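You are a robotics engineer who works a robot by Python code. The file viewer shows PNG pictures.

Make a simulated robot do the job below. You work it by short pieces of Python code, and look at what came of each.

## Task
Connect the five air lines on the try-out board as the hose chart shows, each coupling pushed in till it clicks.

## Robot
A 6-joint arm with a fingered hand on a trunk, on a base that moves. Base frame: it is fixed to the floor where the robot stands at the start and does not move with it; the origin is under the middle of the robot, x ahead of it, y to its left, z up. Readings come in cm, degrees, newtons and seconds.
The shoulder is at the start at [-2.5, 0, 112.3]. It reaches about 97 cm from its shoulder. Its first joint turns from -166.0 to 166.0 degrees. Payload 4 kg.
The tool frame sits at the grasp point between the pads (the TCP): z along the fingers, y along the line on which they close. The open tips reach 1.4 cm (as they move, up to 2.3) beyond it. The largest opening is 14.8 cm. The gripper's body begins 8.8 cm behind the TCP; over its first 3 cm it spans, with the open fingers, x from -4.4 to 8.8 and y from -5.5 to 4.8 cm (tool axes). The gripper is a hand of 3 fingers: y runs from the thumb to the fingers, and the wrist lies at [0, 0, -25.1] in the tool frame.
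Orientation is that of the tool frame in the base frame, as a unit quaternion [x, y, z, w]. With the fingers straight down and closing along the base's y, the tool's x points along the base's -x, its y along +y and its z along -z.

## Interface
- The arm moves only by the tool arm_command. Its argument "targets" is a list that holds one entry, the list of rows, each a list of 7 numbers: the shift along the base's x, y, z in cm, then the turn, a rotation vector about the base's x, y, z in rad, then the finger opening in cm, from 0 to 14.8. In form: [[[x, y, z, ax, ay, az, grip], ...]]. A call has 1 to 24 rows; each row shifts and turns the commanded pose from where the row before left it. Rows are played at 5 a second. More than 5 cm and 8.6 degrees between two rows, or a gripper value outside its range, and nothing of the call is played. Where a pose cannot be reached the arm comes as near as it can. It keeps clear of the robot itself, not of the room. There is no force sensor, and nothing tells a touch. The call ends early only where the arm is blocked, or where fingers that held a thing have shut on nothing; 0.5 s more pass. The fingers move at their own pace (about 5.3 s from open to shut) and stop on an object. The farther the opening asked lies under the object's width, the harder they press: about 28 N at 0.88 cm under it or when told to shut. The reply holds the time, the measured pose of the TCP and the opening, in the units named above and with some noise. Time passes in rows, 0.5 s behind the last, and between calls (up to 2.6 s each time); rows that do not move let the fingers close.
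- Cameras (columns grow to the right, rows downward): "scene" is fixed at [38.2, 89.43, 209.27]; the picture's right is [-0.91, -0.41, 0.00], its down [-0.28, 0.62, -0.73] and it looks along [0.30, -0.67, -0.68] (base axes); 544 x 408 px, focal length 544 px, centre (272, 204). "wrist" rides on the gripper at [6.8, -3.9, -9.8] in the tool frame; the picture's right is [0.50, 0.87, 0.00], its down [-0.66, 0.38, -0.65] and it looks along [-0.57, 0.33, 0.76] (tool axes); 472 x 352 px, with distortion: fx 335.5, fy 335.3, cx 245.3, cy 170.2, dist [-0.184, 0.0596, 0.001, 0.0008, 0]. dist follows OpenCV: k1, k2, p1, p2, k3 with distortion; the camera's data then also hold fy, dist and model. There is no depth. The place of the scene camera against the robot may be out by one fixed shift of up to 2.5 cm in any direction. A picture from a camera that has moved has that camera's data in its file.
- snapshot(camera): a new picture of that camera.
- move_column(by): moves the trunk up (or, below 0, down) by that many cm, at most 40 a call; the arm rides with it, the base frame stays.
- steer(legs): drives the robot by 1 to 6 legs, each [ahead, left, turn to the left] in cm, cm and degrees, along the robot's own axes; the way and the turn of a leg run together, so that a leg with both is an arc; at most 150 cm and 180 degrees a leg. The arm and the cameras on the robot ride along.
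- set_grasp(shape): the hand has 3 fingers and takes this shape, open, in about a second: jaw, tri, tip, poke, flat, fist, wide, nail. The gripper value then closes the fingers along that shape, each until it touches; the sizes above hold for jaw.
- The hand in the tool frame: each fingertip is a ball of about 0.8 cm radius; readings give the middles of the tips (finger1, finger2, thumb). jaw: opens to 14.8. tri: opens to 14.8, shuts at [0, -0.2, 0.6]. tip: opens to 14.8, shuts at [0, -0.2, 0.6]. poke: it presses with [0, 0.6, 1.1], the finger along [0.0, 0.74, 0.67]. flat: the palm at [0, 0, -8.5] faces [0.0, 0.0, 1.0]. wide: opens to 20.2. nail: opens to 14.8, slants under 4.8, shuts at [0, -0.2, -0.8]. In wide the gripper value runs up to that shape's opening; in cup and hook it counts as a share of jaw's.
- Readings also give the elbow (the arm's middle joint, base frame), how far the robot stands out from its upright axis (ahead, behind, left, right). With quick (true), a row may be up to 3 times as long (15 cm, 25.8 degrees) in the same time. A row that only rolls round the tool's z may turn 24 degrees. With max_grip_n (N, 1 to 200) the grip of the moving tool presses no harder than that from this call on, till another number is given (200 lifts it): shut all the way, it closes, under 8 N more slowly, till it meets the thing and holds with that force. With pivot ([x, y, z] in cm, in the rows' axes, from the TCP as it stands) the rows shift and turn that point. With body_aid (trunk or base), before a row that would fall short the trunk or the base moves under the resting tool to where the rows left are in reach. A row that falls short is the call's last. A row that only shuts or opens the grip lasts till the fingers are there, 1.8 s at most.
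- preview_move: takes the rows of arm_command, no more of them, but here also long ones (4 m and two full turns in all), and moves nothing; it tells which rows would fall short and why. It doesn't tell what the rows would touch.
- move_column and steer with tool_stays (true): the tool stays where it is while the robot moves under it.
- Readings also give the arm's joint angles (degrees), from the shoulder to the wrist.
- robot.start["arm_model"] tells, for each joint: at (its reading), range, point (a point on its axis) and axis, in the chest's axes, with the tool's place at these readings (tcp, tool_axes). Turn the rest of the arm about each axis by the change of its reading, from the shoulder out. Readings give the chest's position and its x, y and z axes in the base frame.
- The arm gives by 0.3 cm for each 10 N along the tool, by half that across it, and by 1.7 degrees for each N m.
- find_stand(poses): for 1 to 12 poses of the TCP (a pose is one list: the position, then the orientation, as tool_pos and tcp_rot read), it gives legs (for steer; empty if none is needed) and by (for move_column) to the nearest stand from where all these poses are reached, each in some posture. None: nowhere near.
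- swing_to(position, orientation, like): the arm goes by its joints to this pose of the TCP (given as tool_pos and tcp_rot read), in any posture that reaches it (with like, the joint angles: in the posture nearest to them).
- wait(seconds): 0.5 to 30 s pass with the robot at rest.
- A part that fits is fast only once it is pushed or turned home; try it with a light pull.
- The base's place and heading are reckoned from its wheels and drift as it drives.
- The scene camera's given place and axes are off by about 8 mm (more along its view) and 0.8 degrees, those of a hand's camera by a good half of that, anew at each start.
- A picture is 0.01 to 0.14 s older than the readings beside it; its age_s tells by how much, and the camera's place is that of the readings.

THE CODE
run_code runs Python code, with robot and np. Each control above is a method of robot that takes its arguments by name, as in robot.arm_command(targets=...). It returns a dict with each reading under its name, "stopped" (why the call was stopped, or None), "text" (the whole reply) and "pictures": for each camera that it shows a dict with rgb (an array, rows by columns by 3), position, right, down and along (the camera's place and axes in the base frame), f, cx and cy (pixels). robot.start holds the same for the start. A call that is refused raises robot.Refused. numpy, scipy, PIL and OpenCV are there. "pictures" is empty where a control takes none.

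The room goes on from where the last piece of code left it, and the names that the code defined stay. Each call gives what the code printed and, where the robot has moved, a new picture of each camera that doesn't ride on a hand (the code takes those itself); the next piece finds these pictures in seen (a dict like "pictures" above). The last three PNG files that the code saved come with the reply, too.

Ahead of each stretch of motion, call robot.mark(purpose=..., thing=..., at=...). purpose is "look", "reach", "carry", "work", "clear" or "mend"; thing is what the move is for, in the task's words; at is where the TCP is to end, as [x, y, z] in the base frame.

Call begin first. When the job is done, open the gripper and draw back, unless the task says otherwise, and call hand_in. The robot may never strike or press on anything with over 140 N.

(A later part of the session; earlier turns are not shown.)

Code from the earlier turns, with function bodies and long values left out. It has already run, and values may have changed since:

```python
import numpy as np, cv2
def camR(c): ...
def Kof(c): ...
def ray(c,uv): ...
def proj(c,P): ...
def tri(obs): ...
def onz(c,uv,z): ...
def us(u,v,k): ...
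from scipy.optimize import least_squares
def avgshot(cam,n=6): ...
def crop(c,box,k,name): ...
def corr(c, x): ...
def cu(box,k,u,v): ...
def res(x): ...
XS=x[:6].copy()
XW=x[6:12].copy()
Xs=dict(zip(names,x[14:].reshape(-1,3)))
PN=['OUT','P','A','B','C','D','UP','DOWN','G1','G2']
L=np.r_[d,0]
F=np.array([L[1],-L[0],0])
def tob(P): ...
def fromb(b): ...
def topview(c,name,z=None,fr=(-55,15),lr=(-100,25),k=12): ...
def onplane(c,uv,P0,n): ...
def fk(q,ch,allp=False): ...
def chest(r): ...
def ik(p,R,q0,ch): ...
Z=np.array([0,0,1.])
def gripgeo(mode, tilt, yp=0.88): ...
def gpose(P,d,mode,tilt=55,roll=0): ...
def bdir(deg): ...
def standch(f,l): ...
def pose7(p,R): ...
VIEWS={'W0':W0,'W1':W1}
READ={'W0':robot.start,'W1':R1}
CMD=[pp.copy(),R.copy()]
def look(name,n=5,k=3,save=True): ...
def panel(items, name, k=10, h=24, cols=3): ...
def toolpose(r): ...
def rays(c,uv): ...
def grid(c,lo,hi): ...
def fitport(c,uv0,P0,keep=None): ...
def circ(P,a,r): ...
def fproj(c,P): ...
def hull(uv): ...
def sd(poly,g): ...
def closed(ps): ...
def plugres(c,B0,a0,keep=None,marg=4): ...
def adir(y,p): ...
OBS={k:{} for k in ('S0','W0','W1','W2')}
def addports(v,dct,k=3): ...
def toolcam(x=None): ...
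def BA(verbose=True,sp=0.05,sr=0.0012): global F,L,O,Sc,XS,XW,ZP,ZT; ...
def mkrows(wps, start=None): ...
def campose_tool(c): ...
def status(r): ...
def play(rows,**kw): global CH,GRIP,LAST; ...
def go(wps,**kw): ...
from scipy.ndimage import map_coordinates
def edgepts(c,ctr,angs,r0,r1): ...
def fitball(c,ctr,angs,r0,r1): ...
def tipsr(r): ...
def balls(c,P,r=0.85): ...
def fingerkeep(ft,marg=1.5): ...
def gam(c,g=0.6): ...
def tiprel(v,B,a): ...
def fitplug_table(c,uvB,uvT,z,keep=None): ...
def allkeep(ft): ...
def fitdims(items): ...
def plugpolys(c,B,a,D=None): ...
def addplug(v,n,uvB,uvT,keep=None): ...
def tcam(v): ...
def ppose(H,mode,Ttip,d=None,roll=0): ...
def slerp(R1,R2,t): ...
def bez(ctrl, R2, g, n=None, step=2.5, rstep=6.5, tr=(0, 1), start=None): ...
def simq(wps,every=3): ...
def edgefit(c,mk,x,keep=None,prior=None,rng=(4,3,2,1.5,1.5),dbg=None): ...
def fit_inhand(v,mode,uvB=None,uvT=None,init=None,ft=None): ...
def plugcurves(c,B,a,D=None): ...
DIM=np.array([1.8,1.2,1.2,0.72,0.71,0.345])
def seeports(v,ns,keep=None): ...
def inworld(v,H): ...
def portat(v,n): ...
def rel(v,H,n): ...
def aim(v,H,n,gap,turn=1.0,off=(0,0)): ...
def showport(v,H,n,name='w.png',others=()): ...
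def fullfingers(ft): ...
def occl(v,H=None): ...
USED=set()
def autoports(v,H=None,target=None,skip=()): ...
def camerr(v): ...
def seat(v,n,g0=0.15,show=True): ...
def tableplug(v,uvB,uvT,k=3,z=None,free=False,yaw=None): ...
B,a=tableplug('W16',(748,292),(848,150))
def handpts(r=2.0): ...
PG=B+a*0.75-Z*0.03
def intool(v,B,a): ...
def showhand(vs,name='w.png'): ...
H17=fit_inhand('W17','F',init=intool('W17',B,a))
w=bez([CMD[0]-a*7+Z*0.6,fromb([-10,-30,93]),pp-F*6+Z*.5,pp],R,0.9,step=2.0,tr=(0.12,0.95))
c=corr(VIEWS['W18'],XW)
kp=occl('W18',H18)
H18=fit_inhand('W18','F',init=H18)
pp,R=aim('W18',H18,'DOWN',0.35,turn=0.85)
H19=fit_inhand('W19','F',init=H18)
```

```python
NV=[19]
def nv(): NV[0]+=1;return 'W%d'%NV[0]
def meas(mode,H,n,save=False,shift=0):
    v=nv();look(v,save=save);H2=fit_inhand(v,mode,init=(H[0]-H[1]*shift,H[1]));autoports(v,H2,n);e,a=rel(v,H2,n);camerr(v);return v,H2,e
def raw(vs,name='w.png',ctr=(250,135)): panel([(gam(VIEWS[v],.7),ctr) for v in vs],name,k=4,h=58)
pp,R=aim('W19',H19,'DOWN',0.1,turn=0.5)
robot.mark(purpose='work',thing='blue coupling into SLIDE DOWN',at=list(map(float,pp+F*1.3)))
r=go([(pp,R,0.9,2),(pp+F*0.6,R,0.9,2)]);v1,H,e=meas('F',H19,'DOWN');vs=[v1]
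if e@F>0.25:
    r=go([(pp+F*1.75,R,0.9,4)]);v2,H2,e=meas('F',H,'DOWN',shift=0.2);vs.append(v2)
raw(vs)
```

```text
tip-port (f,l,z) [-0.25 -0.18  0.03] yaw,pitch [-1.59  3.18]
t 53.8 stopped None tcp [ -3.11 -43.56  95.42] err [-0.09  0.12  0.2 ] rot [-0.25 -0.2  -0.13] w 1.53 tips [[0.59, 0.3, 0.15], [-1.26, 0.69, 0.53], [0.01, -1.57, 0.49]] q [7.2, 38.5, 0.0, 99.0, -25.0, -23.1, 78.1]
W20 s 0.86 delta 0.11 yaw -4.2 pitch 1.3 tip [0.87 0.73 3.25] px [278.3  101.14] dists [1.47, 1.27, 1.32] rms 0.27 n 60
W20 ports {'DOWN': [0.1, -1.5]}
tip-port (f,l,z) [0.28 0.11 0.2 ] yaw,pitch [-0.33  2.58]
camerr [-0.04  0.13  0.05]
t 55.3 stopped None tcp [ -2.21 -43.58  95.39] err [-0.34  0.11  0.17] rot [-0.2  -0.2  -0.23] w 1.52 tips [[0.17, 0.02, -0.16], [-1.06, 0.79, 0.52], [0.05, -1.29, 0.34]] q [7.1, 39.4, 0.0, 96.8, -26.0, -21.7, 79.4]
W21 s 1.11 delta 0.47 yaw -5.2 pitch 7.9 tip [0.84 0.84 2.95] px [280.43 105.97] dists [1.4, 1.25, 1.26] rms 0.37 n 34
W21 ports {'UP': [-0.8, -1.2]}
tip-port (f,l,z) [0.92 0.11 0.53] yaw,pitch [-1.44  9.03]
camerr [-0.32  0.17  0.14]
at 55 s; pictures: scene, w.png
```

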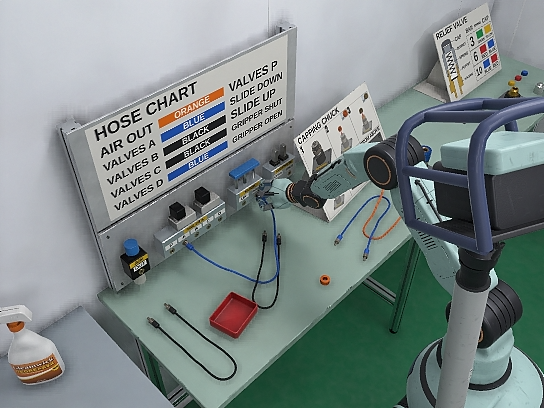

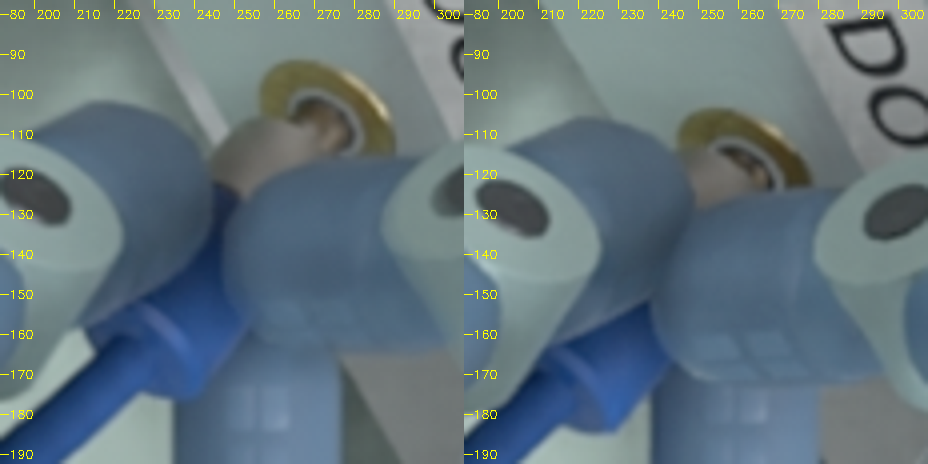

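```python
def seat2(v,n,g0=0.3,sig=0.05):
    # gap of a plug whose axis goes through the port as seen in this view
    c=corr(VIEWS[v],XW);ft=READ[v]['fingertips'];kf,_=fingerkeep(ft,1.5);P=Xs[n].copy()
    I=c['rgb'].astype(float);yl=(I[...,0]+I[...,1])/2-I[...,2]
    for rg in(4,2.5,1.5):
        vv=c['position']-P;e2=vv-F*(vv@F);e2/=np.linalg.norm(e2);e1=np.cross(F,e2);t=np.radians(np.linspace(-5,185,40));ring=F*.05+.86*(np.cos(t)[:,None]*e1+np.sin(t)[:,None]*e2)
        U=fproj(c,P+ring);nn=np.gradient(U,axis=0)[:,::-1]*[1,-1];nn/=np.linalg.norm(nn,axis=1)[:,None];nn*=np.sign(((U-fproj(c,P))*nn).sum(1))[:,None]
        rr=np.arange(-rg-.6,rg+.61,.15);Q=U[:,None]+nn[:,None]*rr[None,:,None];pr=map_coordinates(yl,[Q[...,1],Q[...,0]],order=3,mode='nearest');g=pr[:,:-8]-pr[:,8:];i=g.argmax(1)
        E=U+nn*rr[4:-4][i][:,None];w=(g.max(1)>3)*kf(E)*kf(U)
        x=least_squares(lambda x:np.r_[((fproj(c,P+L*x[0]+Z*x[1]+ring)-E)*nn).sum(1)*w,((P-Xs[n])@np.array([L,Z]).T+x)/0.12],[0,0],loss='cauchy').x;P=P+L*x[0]+Z*x[1]
    col=hull(fproj(c,np.vstack([circ(P-F*s,F,.9) for s in(0.12,4.2)])));
    def mk(x):
        a=F+L*x[1]+Z*x[2];a/=np.linalg.norm(a);return P-a*(3+x[0]),a,np.r_[DIM[:2],9,DIM[3:]]
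    x=edgefit(c,mk,[g0,0,0],lambda g:kf(g)&(sd(col,g)<1),lambda x:x[1:]/sig,rng=(4,3,2,1.5,1.5));print(v,n,'gap %.2f'%x[0],'yaw,pitch',np.degrees(x[1:]),'rms %.2f'%edgefit.rms,len(edgefit.E),'port shift',tob(P)-tob(Xs[n]))
    B,a,_=mk(x);tp,tR=campose_tool(VIEWS[v]);lf=np.cross(Z,a);up=np.cross(a,lf);print(' tips s,l,up',[np.round([(w-B)@a,(w-B)@lf,(w-B)@up],2).tolist() for w in tp+np.array(ft)@tR.T])
    seat2.gap=x[0];cs=plugcurves(c,B,a)
    return (gam(c,.7),fproj(c,P-F*1.5)[0],[fproj(c,cs[i]) for i in(0,1,3,4,6,7,8,9,10)]+[fproj(c,P+ring)])
ts=[seat2('W21','DOWN',0.5),seat2('W12','A',0.3),seat2('W13','A',0.3),seat2('W14','A',0.2)];seat2('W20','DOWN',0.9)
panel(ts,'w.png',k=6,h=52,cols=2)
```

```text
W21 DOWN gap 0.50 yaw,pitch [-1.84  2.11] rms 0.13 21 port shift [0.  0.1 0. ]
 tips s,l,up [[1.32, 0.1, 1.52], [1.59, -1.16, 0.56], [1.17, 1.17, 0.62]]
W12 A gap 0.26 yaw,pitch [ 0.21 -0.9 ] rms 0.16 30 port shift [-0.   -0.07 -0.12]
 tips s,l,up [[1.91, -0.08, 1.53], [1.24, -1.19, 0.41], [1.28, 1.14, 0.4]]
W13 A gap 0.19 yaw,pitch [-0.62  1.22] rms 0.10 22 port shift [ 0.    0.12 -0.2 ]
 tips s,l,up [[1.93, -0.04, 1.55], [1.79, -1.27, 0.74], [1.68, 1.1, 0.66]]
W14 A gap 0.21 yaw,pitch [-0.04  0.69] rms 0.35 25 port shift [-0.   -0.   -0.07]
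 tips s,l,up [[1.45, 0.15, 1.61], [1.22, -1.06, 0.91], [1.1, 1.14, 0.59]]
W20 DOWN gap 0.89 yaw,pitch [-2.53 -0.87] rms 0.31 35 port shift [-0.    0.07  0.02]
 tips s,l,up [[1.3, 0.05, 1.53], [1.0, -1.26, 0.14], [0.66, 1.31, 0.14]]
at 55 s; pictures: w.png
```

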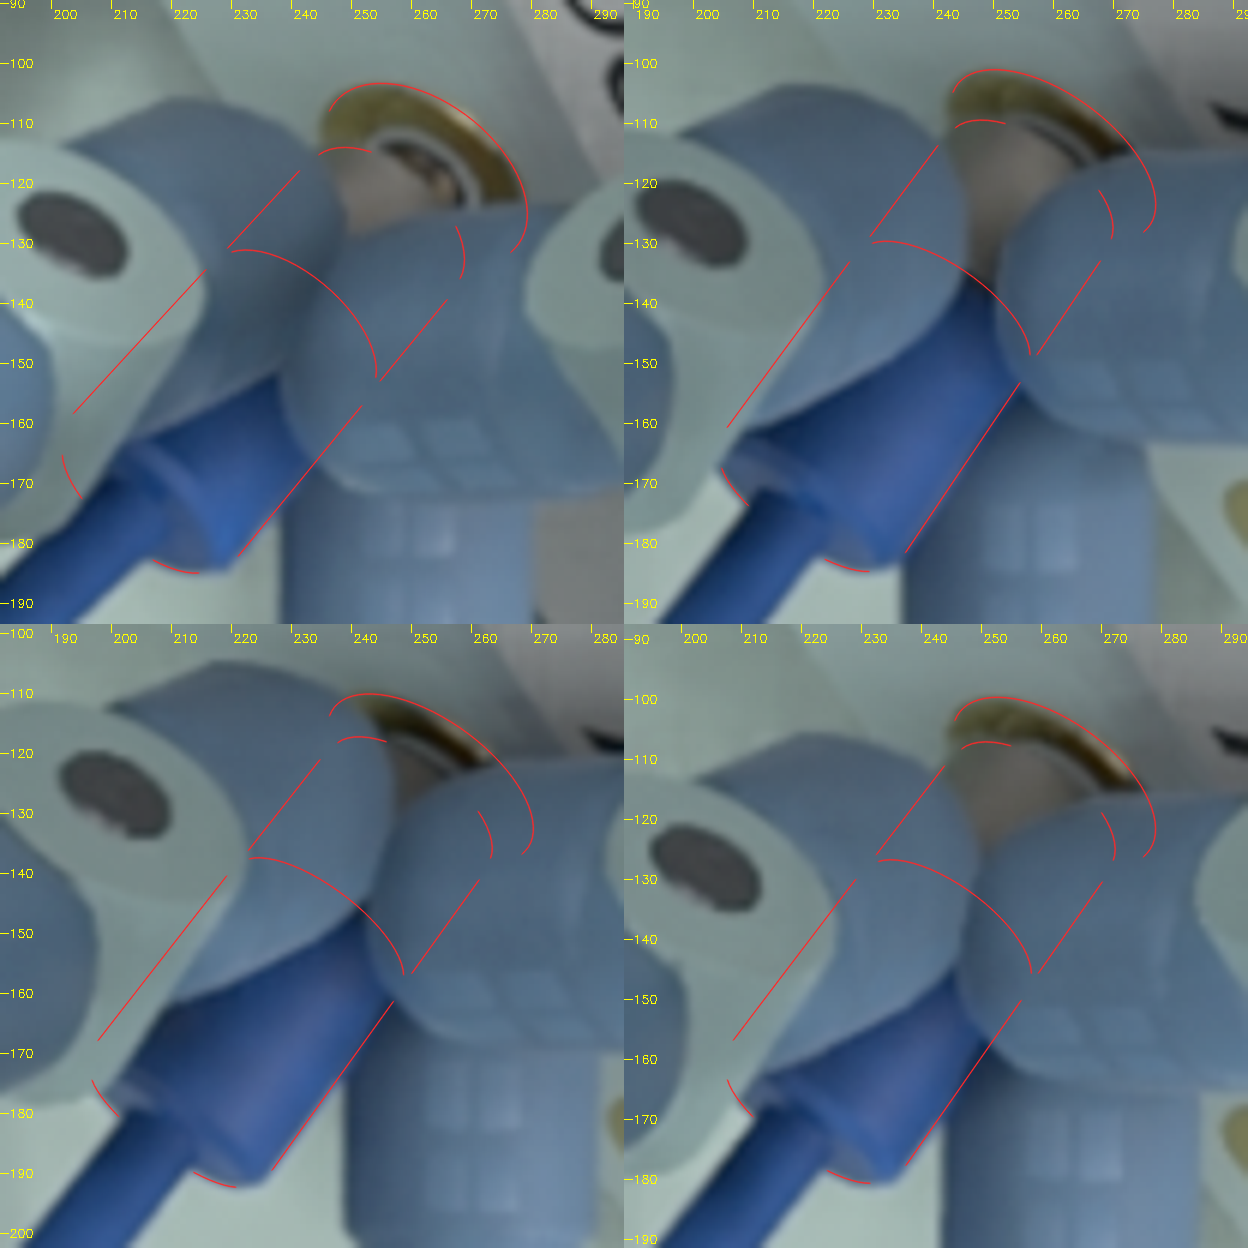

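```python
t1=seat2('W15','A',0.1);t2=seat2('W16','A',0.1)
r=go([(CMD[0]-F*0.2,CMD[1],2.4,2)]);v=nv();look(v,save=False);camerr(v)
t3=seat2(v,'DOWN',0.5);panel([t1,t2,t3],'w.png',k=5,h=48)
```

```text
W15 A gap 0.09 yaw,pitch [2.61 5.26] rms 0.13 79 port shift [0.   0.01 0.01]
 tips s,l,up [[0.04, 0.05, 6.77], [-2.8, -1.84, 3.99], [-2.45, 2.54, 4.11]]
W16 A gap -0.05 yaw,pitch [-0.05  5.82] rms 0.37 70 port shift [-0.    0.15 -0.05]
 tips s,l,up [[-0.51, -3.67, -3.62], [-0.61, -6.56, -6.75], [-3.74, -3.69, -6.39]]
t 56.8 stopped None tcp [ -2.08 -43.71  95.25] err [-0.01 -0.03  0.03] rot [-0.2  -0.29 -0.11] w 2.39 tips [[1.47, 0.9, 0.5], [-1.7, 1.02, 0.56], [-0.05, -1.98, 0.63]] q [7.1, 39.5, 0.0, 96.9, -25.8, -22.1, 79.1]
camerr [-0.2   0.12 -0.1 ]
W22 DOWN gap 0.58 yaw,pitch [-2.73  0.94] rms 0.45 81 port shift [-0.   -0.03 -0.19]
 tips s,l,up [[2.72, 0.18, 2.33], [1.45, -1.66, 0.09], [1.07, 1.74, -0.0]]
at 57 s; pictures: scene, w.png
```

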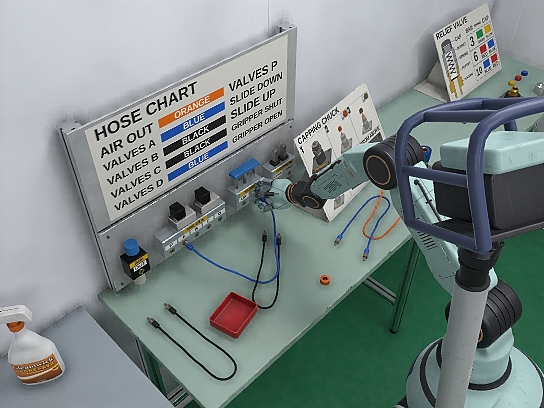

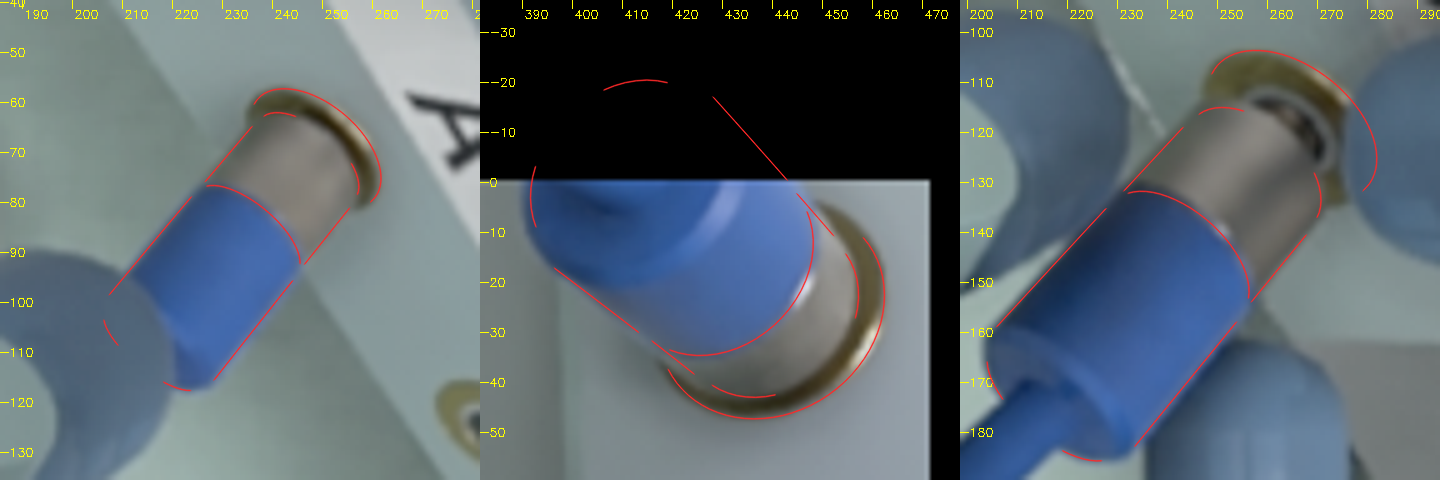

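```python
p0=CMD[0].copy();R=CMD[1].copy()
p1=p0-F*2.35-Z*0.33+L*0.05
r=go([(p0-F*2.1,R,2.4,3),(p1,R,1.1,3)]);v=nv();look(v,save=False);camerr(v);ts=[seat2(v,'DOWN',0.5)]
panel(ts,'w.png',k=5,h=60)
```

```text
t 58.3 stopped None tcp [ -4.38 -43.62  94.87] err [ 0.04  0.01 -0.02] rot [ 0.13 -0.01 -0.19] w 1.12 tips [[1.19, 0.68, 0.59], [-1.12, 0.67, 0.58], [0.02, -1.26, 0.64]] q [7.5, 37.5, 0.0, 102.0, -24.2, -24.8, 77.2]
camerr [0.01 0.11 0.05]
W23 DOWN gap 0.39 yaw,pitch [-0.12  6.42] rms 0.15 50 port shift [0.   0.04 0.02]
 tips s,l,up [[0.43, 0.23, 1.92], [-0.79, -0.97, 0.38], [-0.88, 1.26, 0.4]]
at 58 s; pictures: scene, w.png
```

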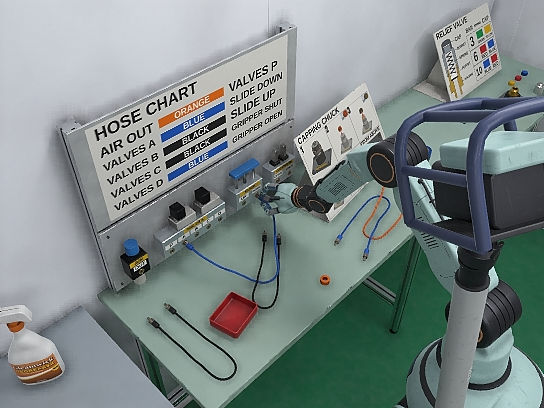

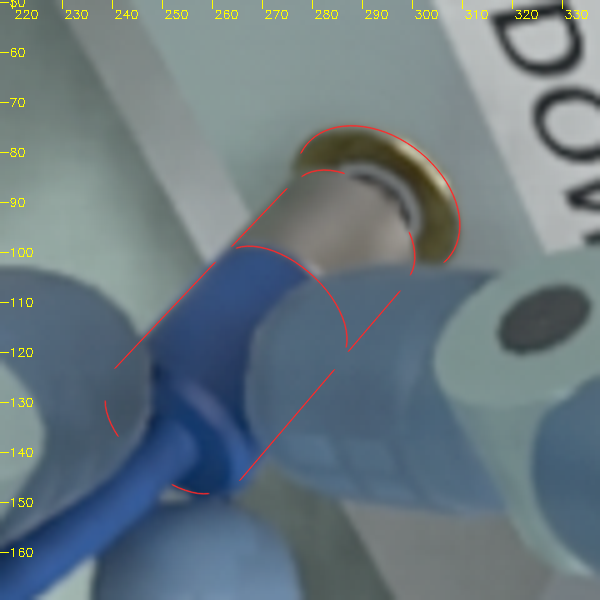

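```python
ts=[]
for i,dd in enumerate((0.7,0.3,0.3)):
    r=go([(CMD[0]+F*dd-Z*(0.15 if i==0 else 0.05),R,1.1,2 if i==0 else 1)]);v=nv();look(v,save=False);camerr(v);ts.append(seat2(v,'DOWN',0.3))
panel(ts,'w.png',k=4,h=56)
```

```text
t 58.9 stopped None tcp [ -3.94 -43.57  94.77] err [-0.23  0.07  0.03] rot [ 0.12  0.13 -0.06] w 1.19 tips [[1.19, 0.68, 0.59], [-1.18, 0.6, 0.61], [0.0, -1.38, 0.63]] q [7.4, 38.2, 0.0, 100.7, -24.5, -24.1, 77.6]
camerr [-0.22  0.04  0.09]
W24 DOWN gap 0.28 yaw,pitch [1.38 9.27] rms 0.43 43 port shift [0.   0.05 0.12]
 tips s,l,up [[0.86, 0.22, 1.76], [-0.51, -0.92, 0.23], [-0.57, 1.36, 0.27]]
t 59.4 stopped None tcp [ -3.86 -43.67  94.77] err [-0.44 -0.03  0.08] rot [ 0.12  0.27 -0.2 ] w 1.19 tips [[1.19, 0.68, 0.59], [-1.33, 0.5, 0.51], [0.0, -1.38, 0.63]] q [7.4, 38.4, 0.0, 100.2, -24.9, -23.7, 78.0]
camerr [-0.49 -0.01  0.06]
W25 DOWN gap 0.25 yaw,pitch [ 1.99 11.44] rms 0.61 47 port shift [-0.   -0.03 -0.  ]
 tips s,l,up [[0.94, 0.27, 1.87], [-0.7, -0.84, 0.34], [-0.53, 1.42, 0.44]]
t 60.0 stopped None tcp [ -3.16 -43.45  94.85] err [-0.04  0.18  0.21] rot [ 0.12  0.13 -0.06] w 1.1 tips [[1.19, 0.68, 0.59], [-1.41, 1.0, 0.77], [0.02, -1.51, 0.61]] q [7.2, 39.0, 0.0, 99.0, -25.1, -23.4, 78.4]
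camerr [0.06 0.11 0.1 ]
W26 DOWN gap 0.46 yaw,pitch [-2.67  2.5 ] rms 0.22 48 port shift [-0.   -0.01  0.12]
 tips s,l,up [[1.71, 0.2, 1.36], [0.8, -1.47, -0.45], [0.34, 1.38, -0.33]]
at 60 s; pictures: scene, w.png
```

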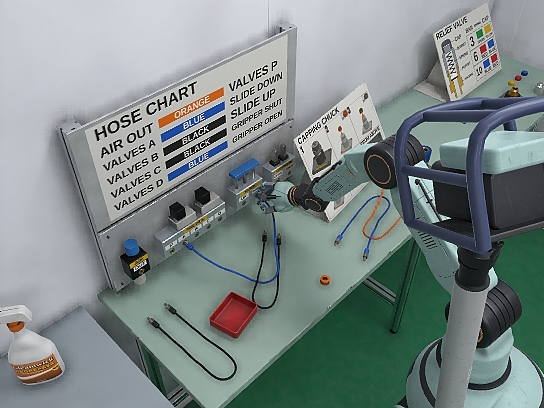

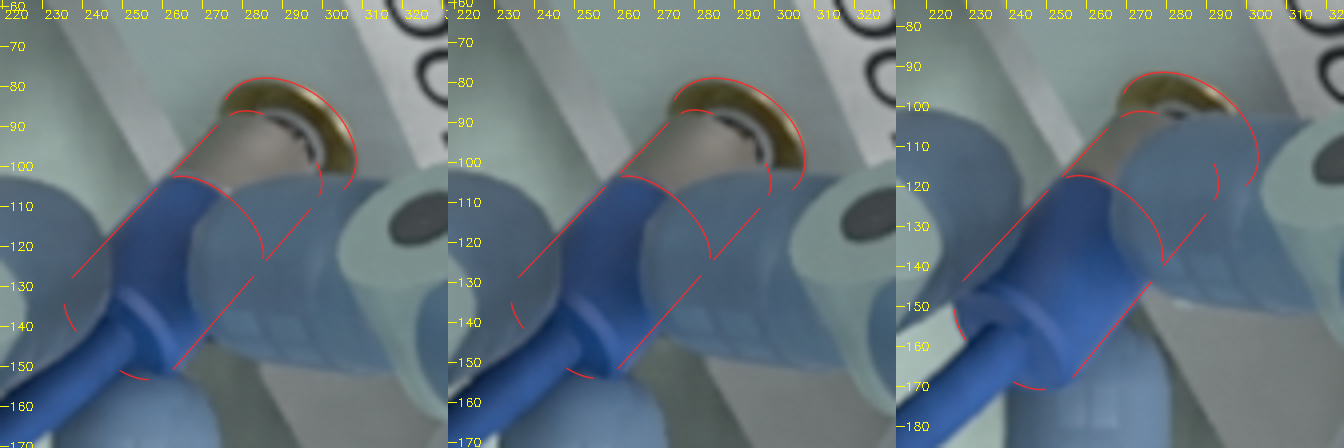

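```python
r=go([(CMD[0]+Z*0.05+L*0.05,R,0.0,2)],max_grip_n=22);v=nv();look(v,save=False);camerr(v);ts=[seat2(v,'DOWN',0.4)]
panel(ts,'w.png',k=5,h=56)
```

```text
t 60.7 stopped None tcp [ -3.01 -43.57  94.96] err [0.11 0.02 0.27] rot [ 0.18 -0.43 -0.15] w 1.07 tips [[1.01, 0.66, 0.46], [-1.03, 0.87, 0.72], [0.04, -1.34, 0.52]] q [7.2, 39.0, 0.0, 99.1, -24.6, -23.8, 78.0]
camerr [0.04 0.14 0.19]
W27 DOWN gap 0.42 yaw,pitch [-0.42 -0.79] rms 0.43 44 port shift [ 0.    0.09 -0.03]
 tips s,l,up [[1.38, 0.17, 1.48], [0.79, -1.07, -0.06], [0.34, 1.35, -0.09]]
at 61 s; pictures: scene, w.png
```

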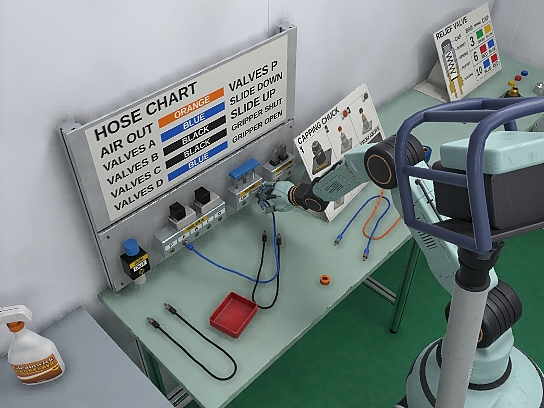

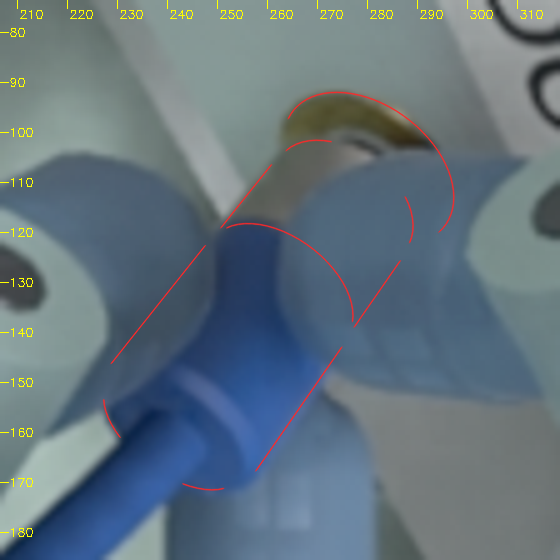

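```python
ts=[]
for i,dd in enumerate((0.85,0.35)):
    r=go([(CMD[0]+F*dd+(Z*0.05+L*0.05)*(i==0),R,0.0,3 if i==0 else 1)]);v=nv();look(v,save=False);camerr(v);ts.append(seat2(v,'DOWN',0.25))
    if seat2.gap<0.14: break
panel(ts,'w.png',k=5,h=56)
```

```text
t 61.7 stopped None tcp [ -2.74 -43.55  95.05] err [-0.47 -0.02  0.31] rot [ 0.12 -0.15 -0.06] w 1.1 tips [[1.04, 0.53, 0.47], [-1.15, 0.74, 0.73], [0.04, -1.34, 0.52]] q [7.2, 39.2, 0.0, 98.1, -25.4, -22.7, 78.8]
camerr [-0.54 -0.01  0.26]
W28 DOWN gap 0.32 yaw,pitch [-0.34 -0.91] rms 0.44 42 port shift [0.   0.04 0.11]
 tips s,l,up [[1.53, 0.24, 1.43], [0.87, -1.08, -0.22], [0.51, 1.3, -0.1]]
t 62.4 stopped None tcp [ -2.42 -43.46  95.06] err [-0.5   0.08  0.32] rot [ 0.17 -0.15 -0.16] w 1.11 tips [[0.89, 0.49, 0.29], [-1.15, 0.74, 0.73], [0.04, -1.34, 0.52]] q [7.1, 39.7, 0.0, 97.2, -25.7, -22.3, 79.3]
camerr [-0.49 -0.    0.24]
W29 DOWN gap 0.11 yaw,pitch [1.61 1.47] rms 0.38 26 port shift [0.   0.04 0.01]
 tips s,l,up [[1.55, 0.25, 1.54], [1.01, -0.99, -0.06], [0.75, 1.4, 0.07]]
at 62 s; pictures: scene, w.png
```

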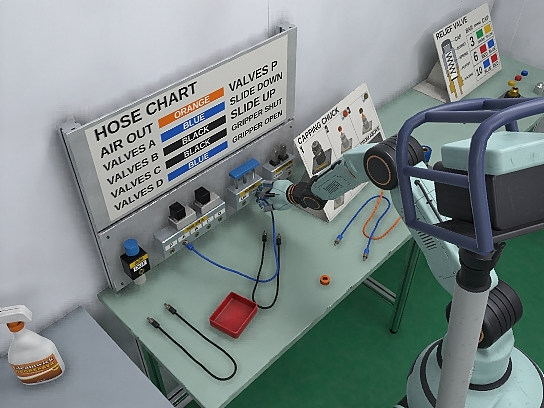

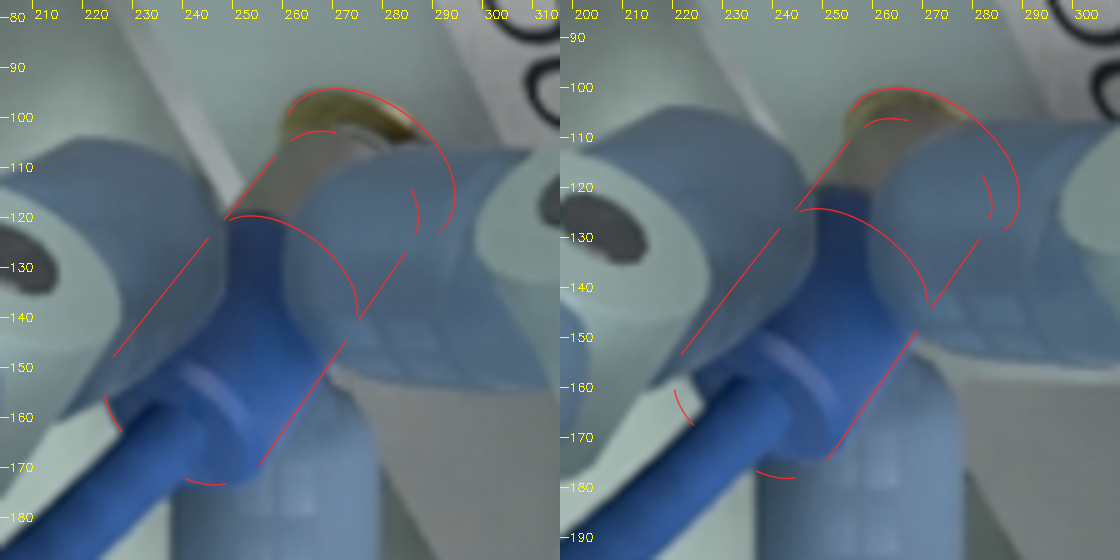

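```python
ts=[seat2('W29','DOWN',-0.1)]
r=go([(CMD[0]-F*0.95+Z*0.15,R,0.0,3)]);v=nv();look(v,save=False);camerr(v);ts.append(seat2(v,'DOWN',-0.1))
panel(ts+[t[:2] for t in ts],'w.png',k=5,h=48,cols=2)
```

```text
W29 DOWN gap -0.05 yaw,pitch [-0.18 -0.94] rms 0.17 39 port shift [0.   0.04 0.01]
 tips s,l,up [[1.32, 0.21, 1.48], [0.89, -1.05, -0.15], [0.55, 1.32, -0.03]]
t 63.3 stopped None tcp [ -2.57 -43.65  95.06] err [ 0.3  -0.11  0.17] rot [ 0.09 -0.39 -0.33] w 1.1 tips [[0.89, 0.49, 0.29], [-1.15, 0.74, 0.73], [0.04, -1.34, 0.52]] q [7.1, 39.2, 0.0, 98.2, -24.9, -23.2, 78.4]
camerr [0.29 0.01 0.05]
W30 DOWN gap -0.04 yaw,pitch [-0.22 -1.47] rms 0.29 40 port shift [-0.    0.01 -0.05]
 tips s,l,up [[1.16, 0.24, 1.49], [0.74, -1.01, -0.14], [0.4, 1.36, -0.02]]
at 63 s; pictures: scene, w.png
```

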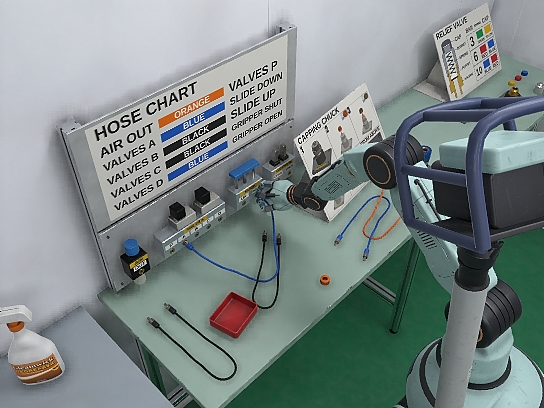

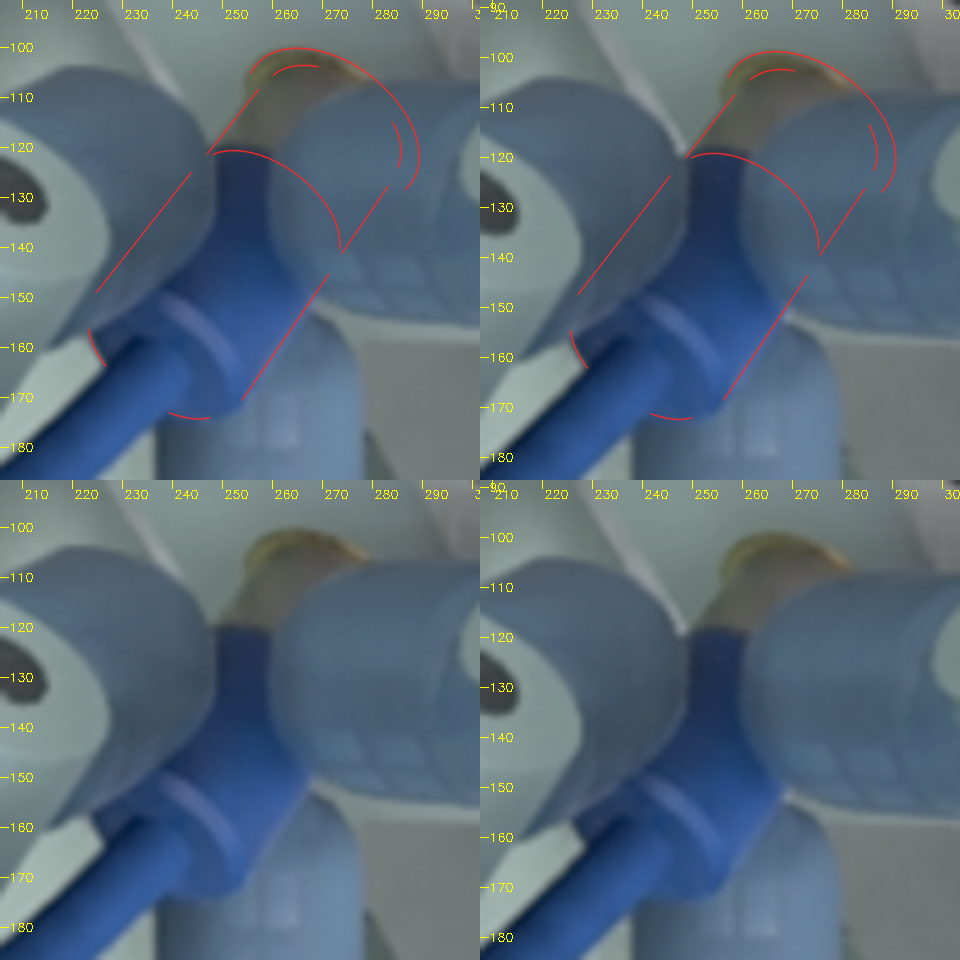

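```python
USED.add('DOWN')
tgt=CMD[0]-F*3.2+Z*4.3
robot.mark(purpose='clear',thing='blue coupling in SLIDE DOWN',at=list(map(float,tgt)))
w=[(CMD[0]+F*0.25+Z*.1,R,3.4,2)];w+=bez([tgt],R,3.4,n=4,start=w[-1][:2])
r=go(w);v=nv();c=look(v);autoports(v);t=seat2(v,'DOWN',-0.05);t0=seat2('W15','A',0.1)
panel([t,t0,t[:2],t0[:2]],'a.png',k=6,h=36,cols=2)
topview(corr(avgshot('scene',4)[0],XS),'top.png',fr=(-45,10),lr=(-95,15))
```

```text
t 64.9 stopped None tcp [ -5.91 -43.29  99.12] err [ 0.16  0.25 -0.07] rot [ 0.16  0.04 -0.04] w 3.48 tips [[2.27, 1.26, 0.61], [-2.24, 1.25, 0.62], [0.0, -2.45, 0.59]] q [7.6, 31.0, 0.0, 105.8, -27.2, -22.4, 80.3]
W31 ports {}
W31 DOWN gap -0.28 yaw,pitch [ 4.57 12.1 ] rms 0.15 71 port shift [ 0.   -0.01  0.05]
 tips s,l,up [[0.13, 0.81, 7.37], [-2.69, -1.35, 4.68], [-2.6, 2.88, 4.78]]
W15 A gap 0.09 yaw,pitch [2.61 5.26] rms 0.13 79 port shift [0.   0.01 0.01]
 tips s,l,up [[0.04, 0.05, 6.77], [-2.8, -1.84, 3.99], [-2.45, 2.54, 4.11]]
at 65 s; pictures: scene, w.png, a.png, top.png
```

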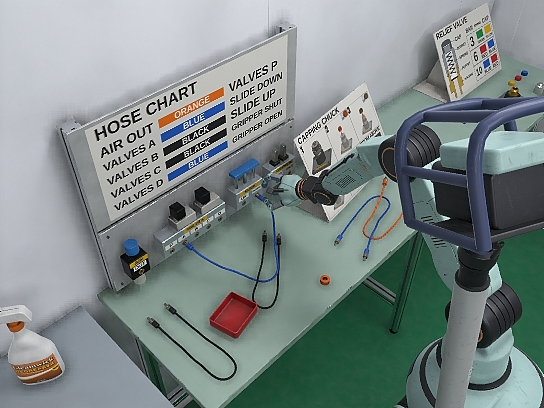

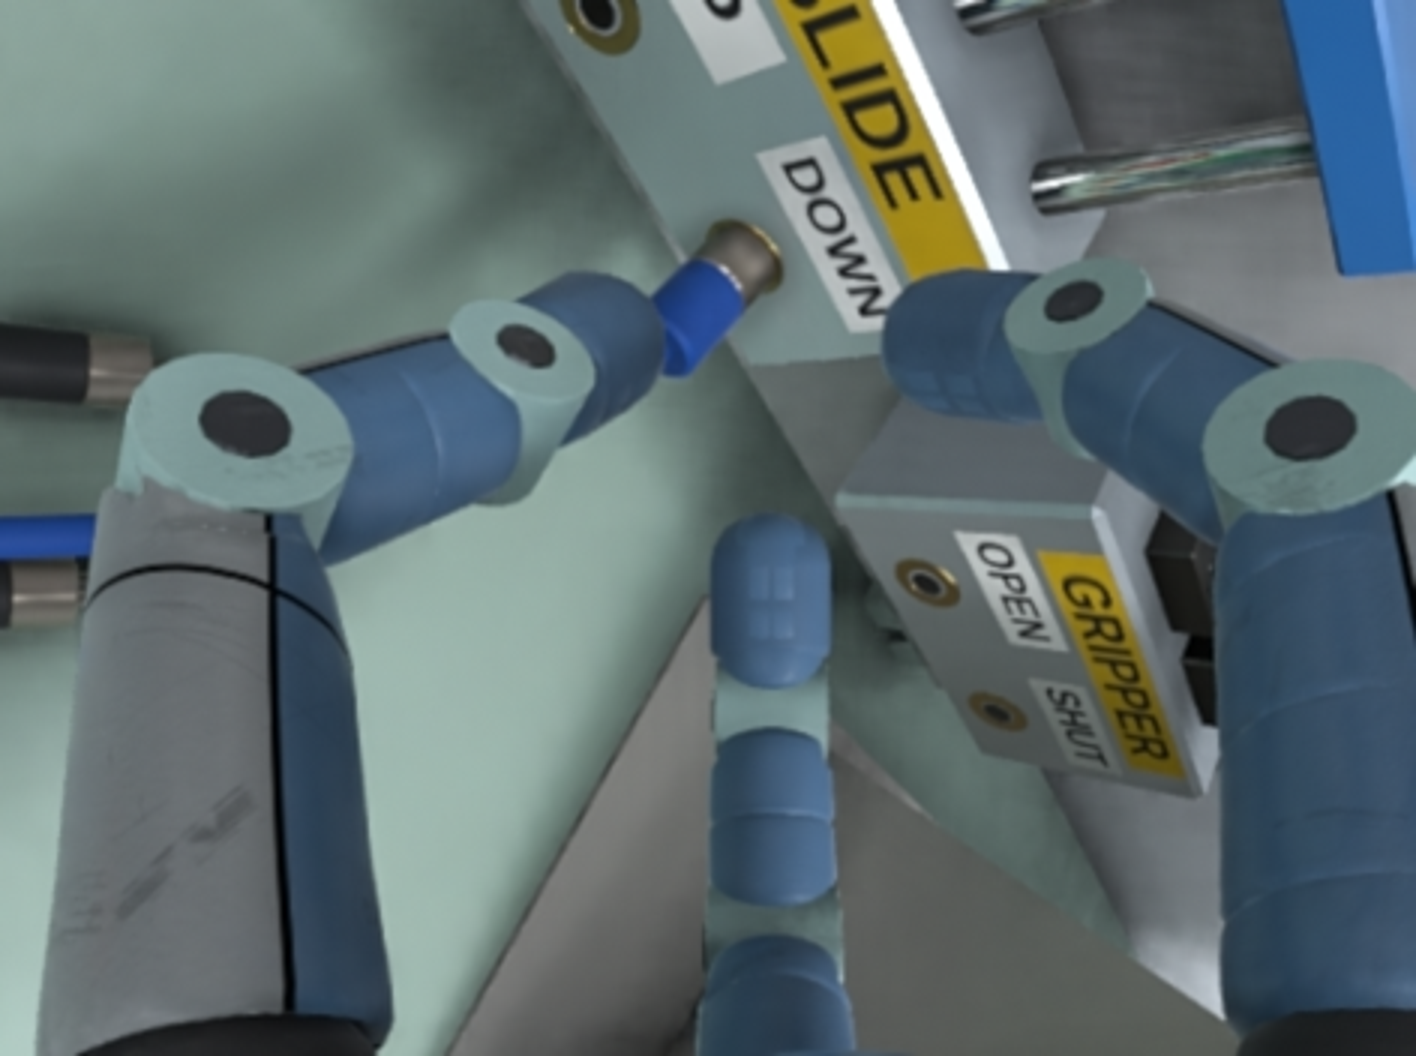

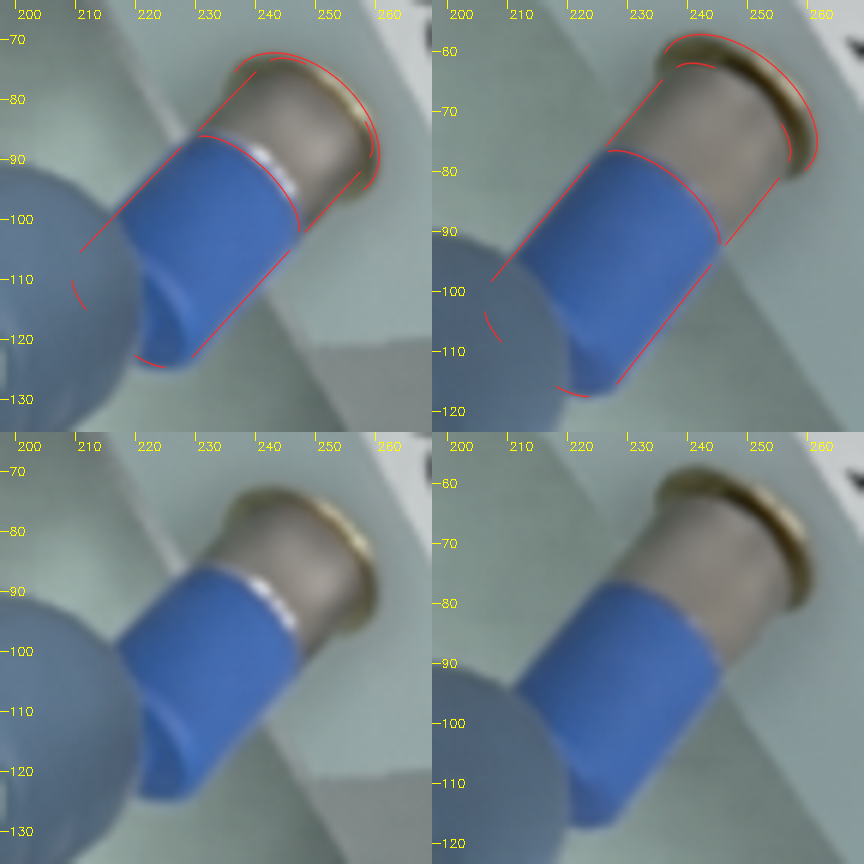

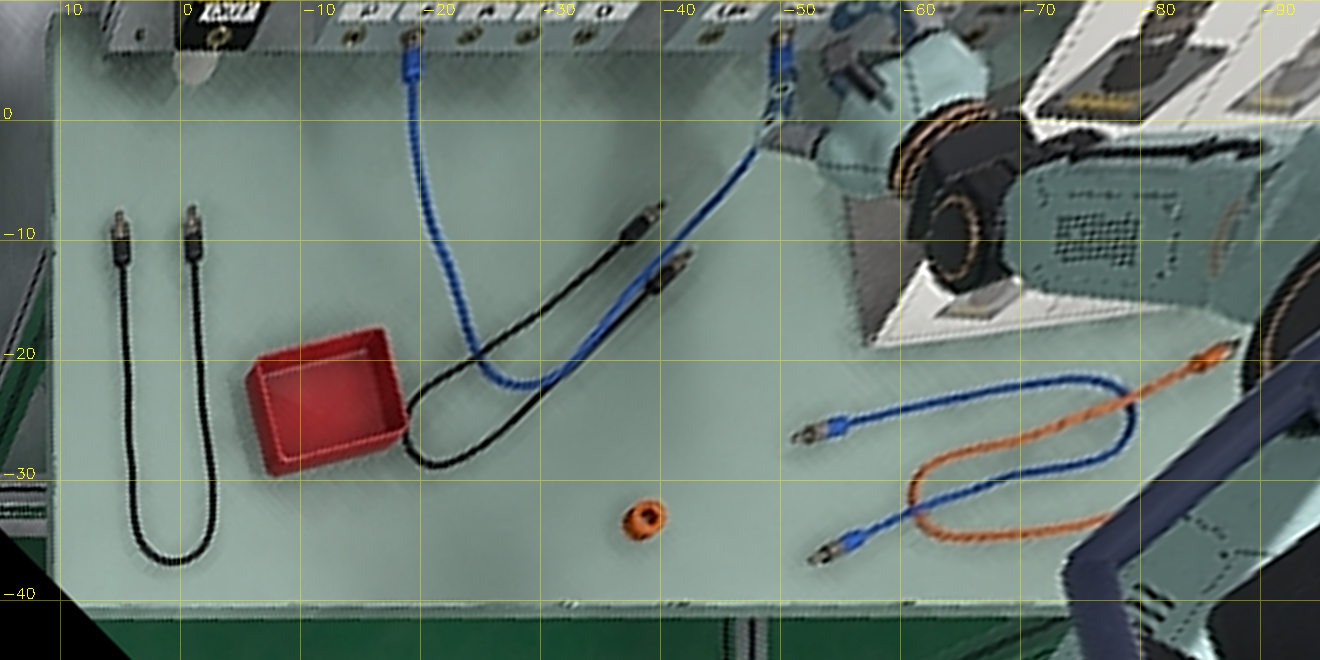

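```python
c=corr(VIEWS['W31'],XW)
for n,uv in(('G1',(926,583)),('G2',(996,712))): OBS.setdefault('W31',{})[n]=fitport(c,us(*uv,3),Xs[n])
BA(False);print({n:tob(Xs[n]).round(2).tolist() for n in PN[6:]})
pp,R=gpose(Xs['A']-F*2.65-Z*0.6-L*0.08,F,'F',62)
robot.mark(purpose='mend',thing='blue coupling in VALVES A, not clicked yet',at=list(map(float,pp+F)))
w=bez([CMD[0]-F*2+L*6+Z*1,pp-F*3+Z*6-L*3,pp-F*1+Z*4,pp],R,2.9,step=2.6,tr=(0,0.85));simq(w)
r=go(w);v=nv();look(v,save=False);camerr(v);t=seat2(v,'A',0.2);panel([t,t[:2]],'w.png',k=5,h=56)
```

```text
cost 23.9 n 152 XW [-0.43  0.33 -0.33] [0.05 0.05 0.07] [ 0.15 -0.08  0.1 ] [0.08 0.08 0.09] ZT,ZP [85.69 94.14] [0.11 0.07] yaw -21.58 O [108.26  17.33   0.  ] odo [-0.12 -0.19] -0.06
{'UP': [-0.0, -38.27, 94.14], 'DOWN': [-0.01, -43.7, 94.15], 'G1': [0.01, -53.3, 94.15], 'G2': [-0.0, -58.69, 94.14]}
0 [ -6. -42.  99.] [  6.  30.   0. 107. -23. -23.  77.] 
3 [ -7. -37. 100.] [ -0.  29.   0. 109.  -6. -24.  64.] 
6 [ -7. -30. 100.] [ -9.  30.   0. 108.  15. -26.  49.] 
9 [ -6. -23.  99.] [-17.  34.   0. 103.  33. -29.  36.] 
12 [ -4. -17.  98.] [-23.  40.   0.  95.  45. -32.  28.] 
15 [ -3. -15.  95.] [-24.  46.   0.  90.  46. -33.  27.] 
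max step 7.0
t 68.6 stopped None tcp [ -2.58 -14.88  94.52] err [ 0.18  0.2  -0.08] rot [-0.21 -0.01 -0.11] w 2.86 tips [[1.97, 1.03, 0.65], [-1.99, 1.06, 0.59], [0.03, -2.24, 0.59]] q [-24.5, 46.5, 0.0, 89.2, 47.0, -32.7, 26.9]
camerr [ 0.1   0.16 -0.03]
W32 A gap 0.23 yaw,pitch [0.47 0.86] rms 0.17 83 port shift [-0.   -0.04 -0.02]
 tips s,l,up [[2.21, 0.22, 2.13], [0.5, -1.78, -0.83], [0.58, 2.09, -0.76]]
at 69 s; pictures: scene, w.png
```

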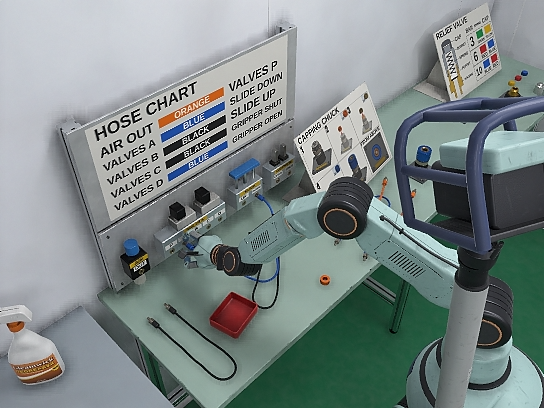

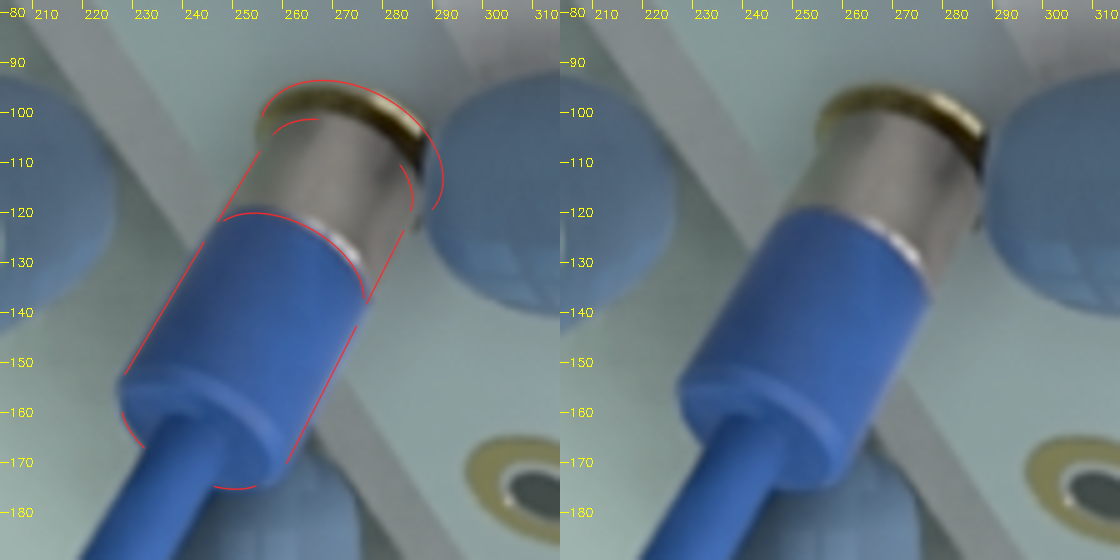

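```python
R=CMD[1].copy();p0=CMD[0]-L*0.13
r=go([(p0,R,2.0,2),(p0,R,0.0,1)],max_grip_n=22);v=nv();look(v,save=False);camerr(v);ts=[seat2(v,'A',0.2)]
r=go([(p0+F*0.95,R,0.0,3)]);v=nv();look(v,save=False);camerr(v);ts.append(seat2(v,'A',0.0))
panel(ts+[t[:2] for t in ts],'w.png',k=5,h=48,cols=2)
```

```text
t 69.8 stopped None tcp [ -2.66 -15.15  94.7 ] err [0.09 0.06 0.1 ] rot [-0.15 -0.29 -0.21] w 1.9 tips [[0.97, 0.62, 0.27], [-1.14, 0.67, 0.41], [0.08, -1.44, 0.32]] q [-24.4, 46.3, 0.0, 89.4, 46.6, -32.8, 27.2]
camerr [0.08 0.22 0.01]
W33 A gap 0.10 yaw,pitch [3.17 1.77] rms 0.45 48 port shift [-0.    0.05 -0.06]
 tips s,l,up [[1.23, 0.01, 1.48], [0.4, -1.04, -0.16], [0.47, 1.39, -0.12]]
t 70.7 stopped None tcp [ -2.32 -15.11  94.76] err [-0.52  0.1   0.16] rot [-0.12 -0.24 -0.06] w 1.96 tips [[0.94, 0.47, 0.26], [-1.25, 0.65, 0.39], [0.08, -1.44, 0.32]] q [-24.2, 46.8, 0.0, 88.1, 47.3, -32.0, 26.2]
camerr [-0.59  0.23  0.11]
W34 A gap -0.02 yaw,pitch [ 2.13 -0.19] rms 0.30 37 port shift [-0.   -0.01 -0.09]
 tips s,l,up [[1.3, 0.16, 1.47], [0.53, -1.06, -0.19], [0.61, 1.41, -0.07]]
at 71 s; pictures: scene, w.png
```

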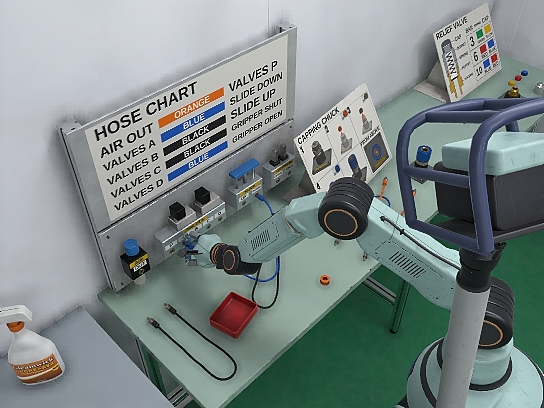

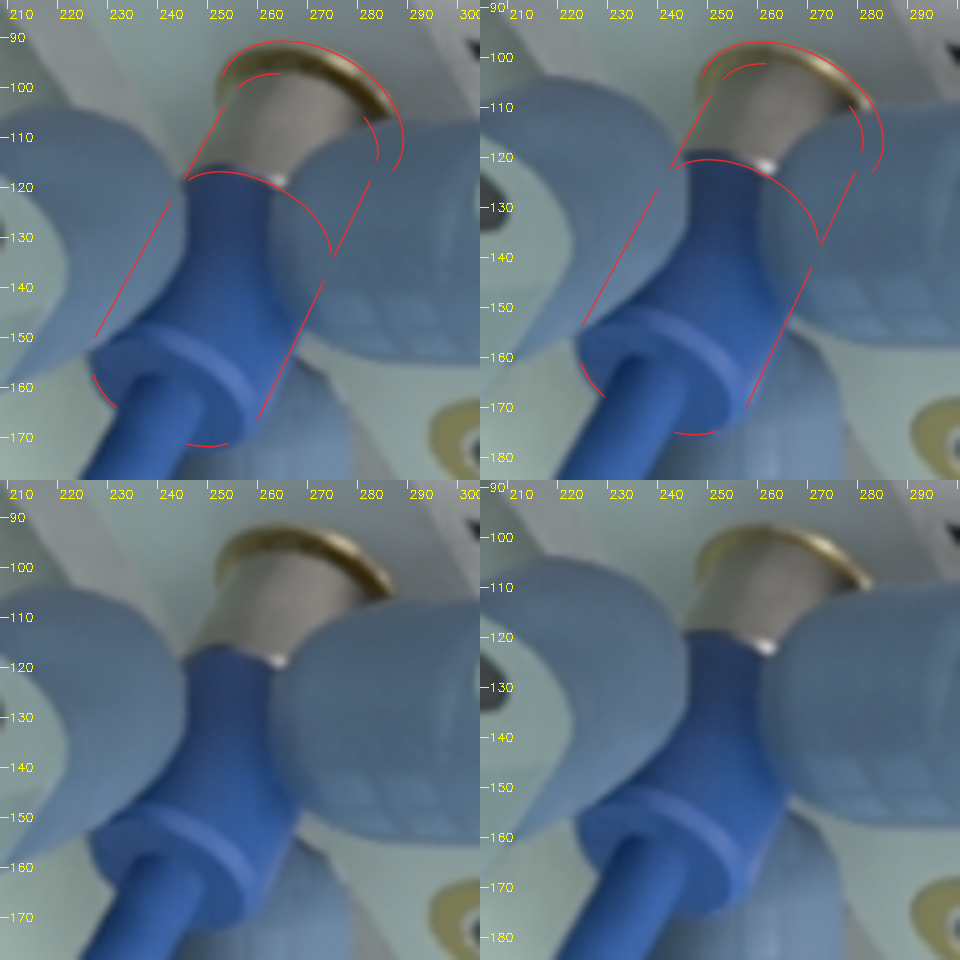

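```python
r=go([(CMD[0]-F*1.0,R,0.0,3)]);v=nv();look(v,save=False);camerr(v);t=seat2(v,'A',-0.08)
panel([ts[1][:2],t[:2]],'w.png',k=5,h=40,cols=2)
for v_,b,t_ in[('W18',(-55,425),(212,430)),('W18',(-115,740),(150,700))]: tableplug(v_,b,t_,yaw=.05)
Sn=corr(avgshot('scene',4)[0],XS);crop(Sn,(220,200,320,320),9,'a.png')
```

```text
t 71.7 stopped None tcp [ -2.51 -15.1   94.79] err [0.29 0.11 0.19] rot [-0.14 -0.49 -0.33] w 1.91 tips [[0.96, 0.49, 0.25], [-1.06, 0.66, 0.38], [0.08, -1.44, 0.32]] q [-24.3, 46.4, 0.0, 89.2, 46.4, -32.8, 27.4]
camerr [0.38 0.08 0.09]
W35 A gap -0.05 yaw,pitch [ 3.12 -0.17] rms 0.29 46 port shift [-0.   -0.03  0.03]
 tips s,l,up [[1.23, 0.04, 1.35], [0.52, -1.08, -0.18], [0.57, 1.31, -0.21]]
W18 plug B [ -9.82 -37.08  85.69] yaw -46.6 pitch -0.0 rms 0.29 54
W18 plug B [-14.13 -39.16  85.69] yaw -46.3 pitch 0.0 rms 0.18 40
at 72 s; pictures: scene, w.png, a.png
```

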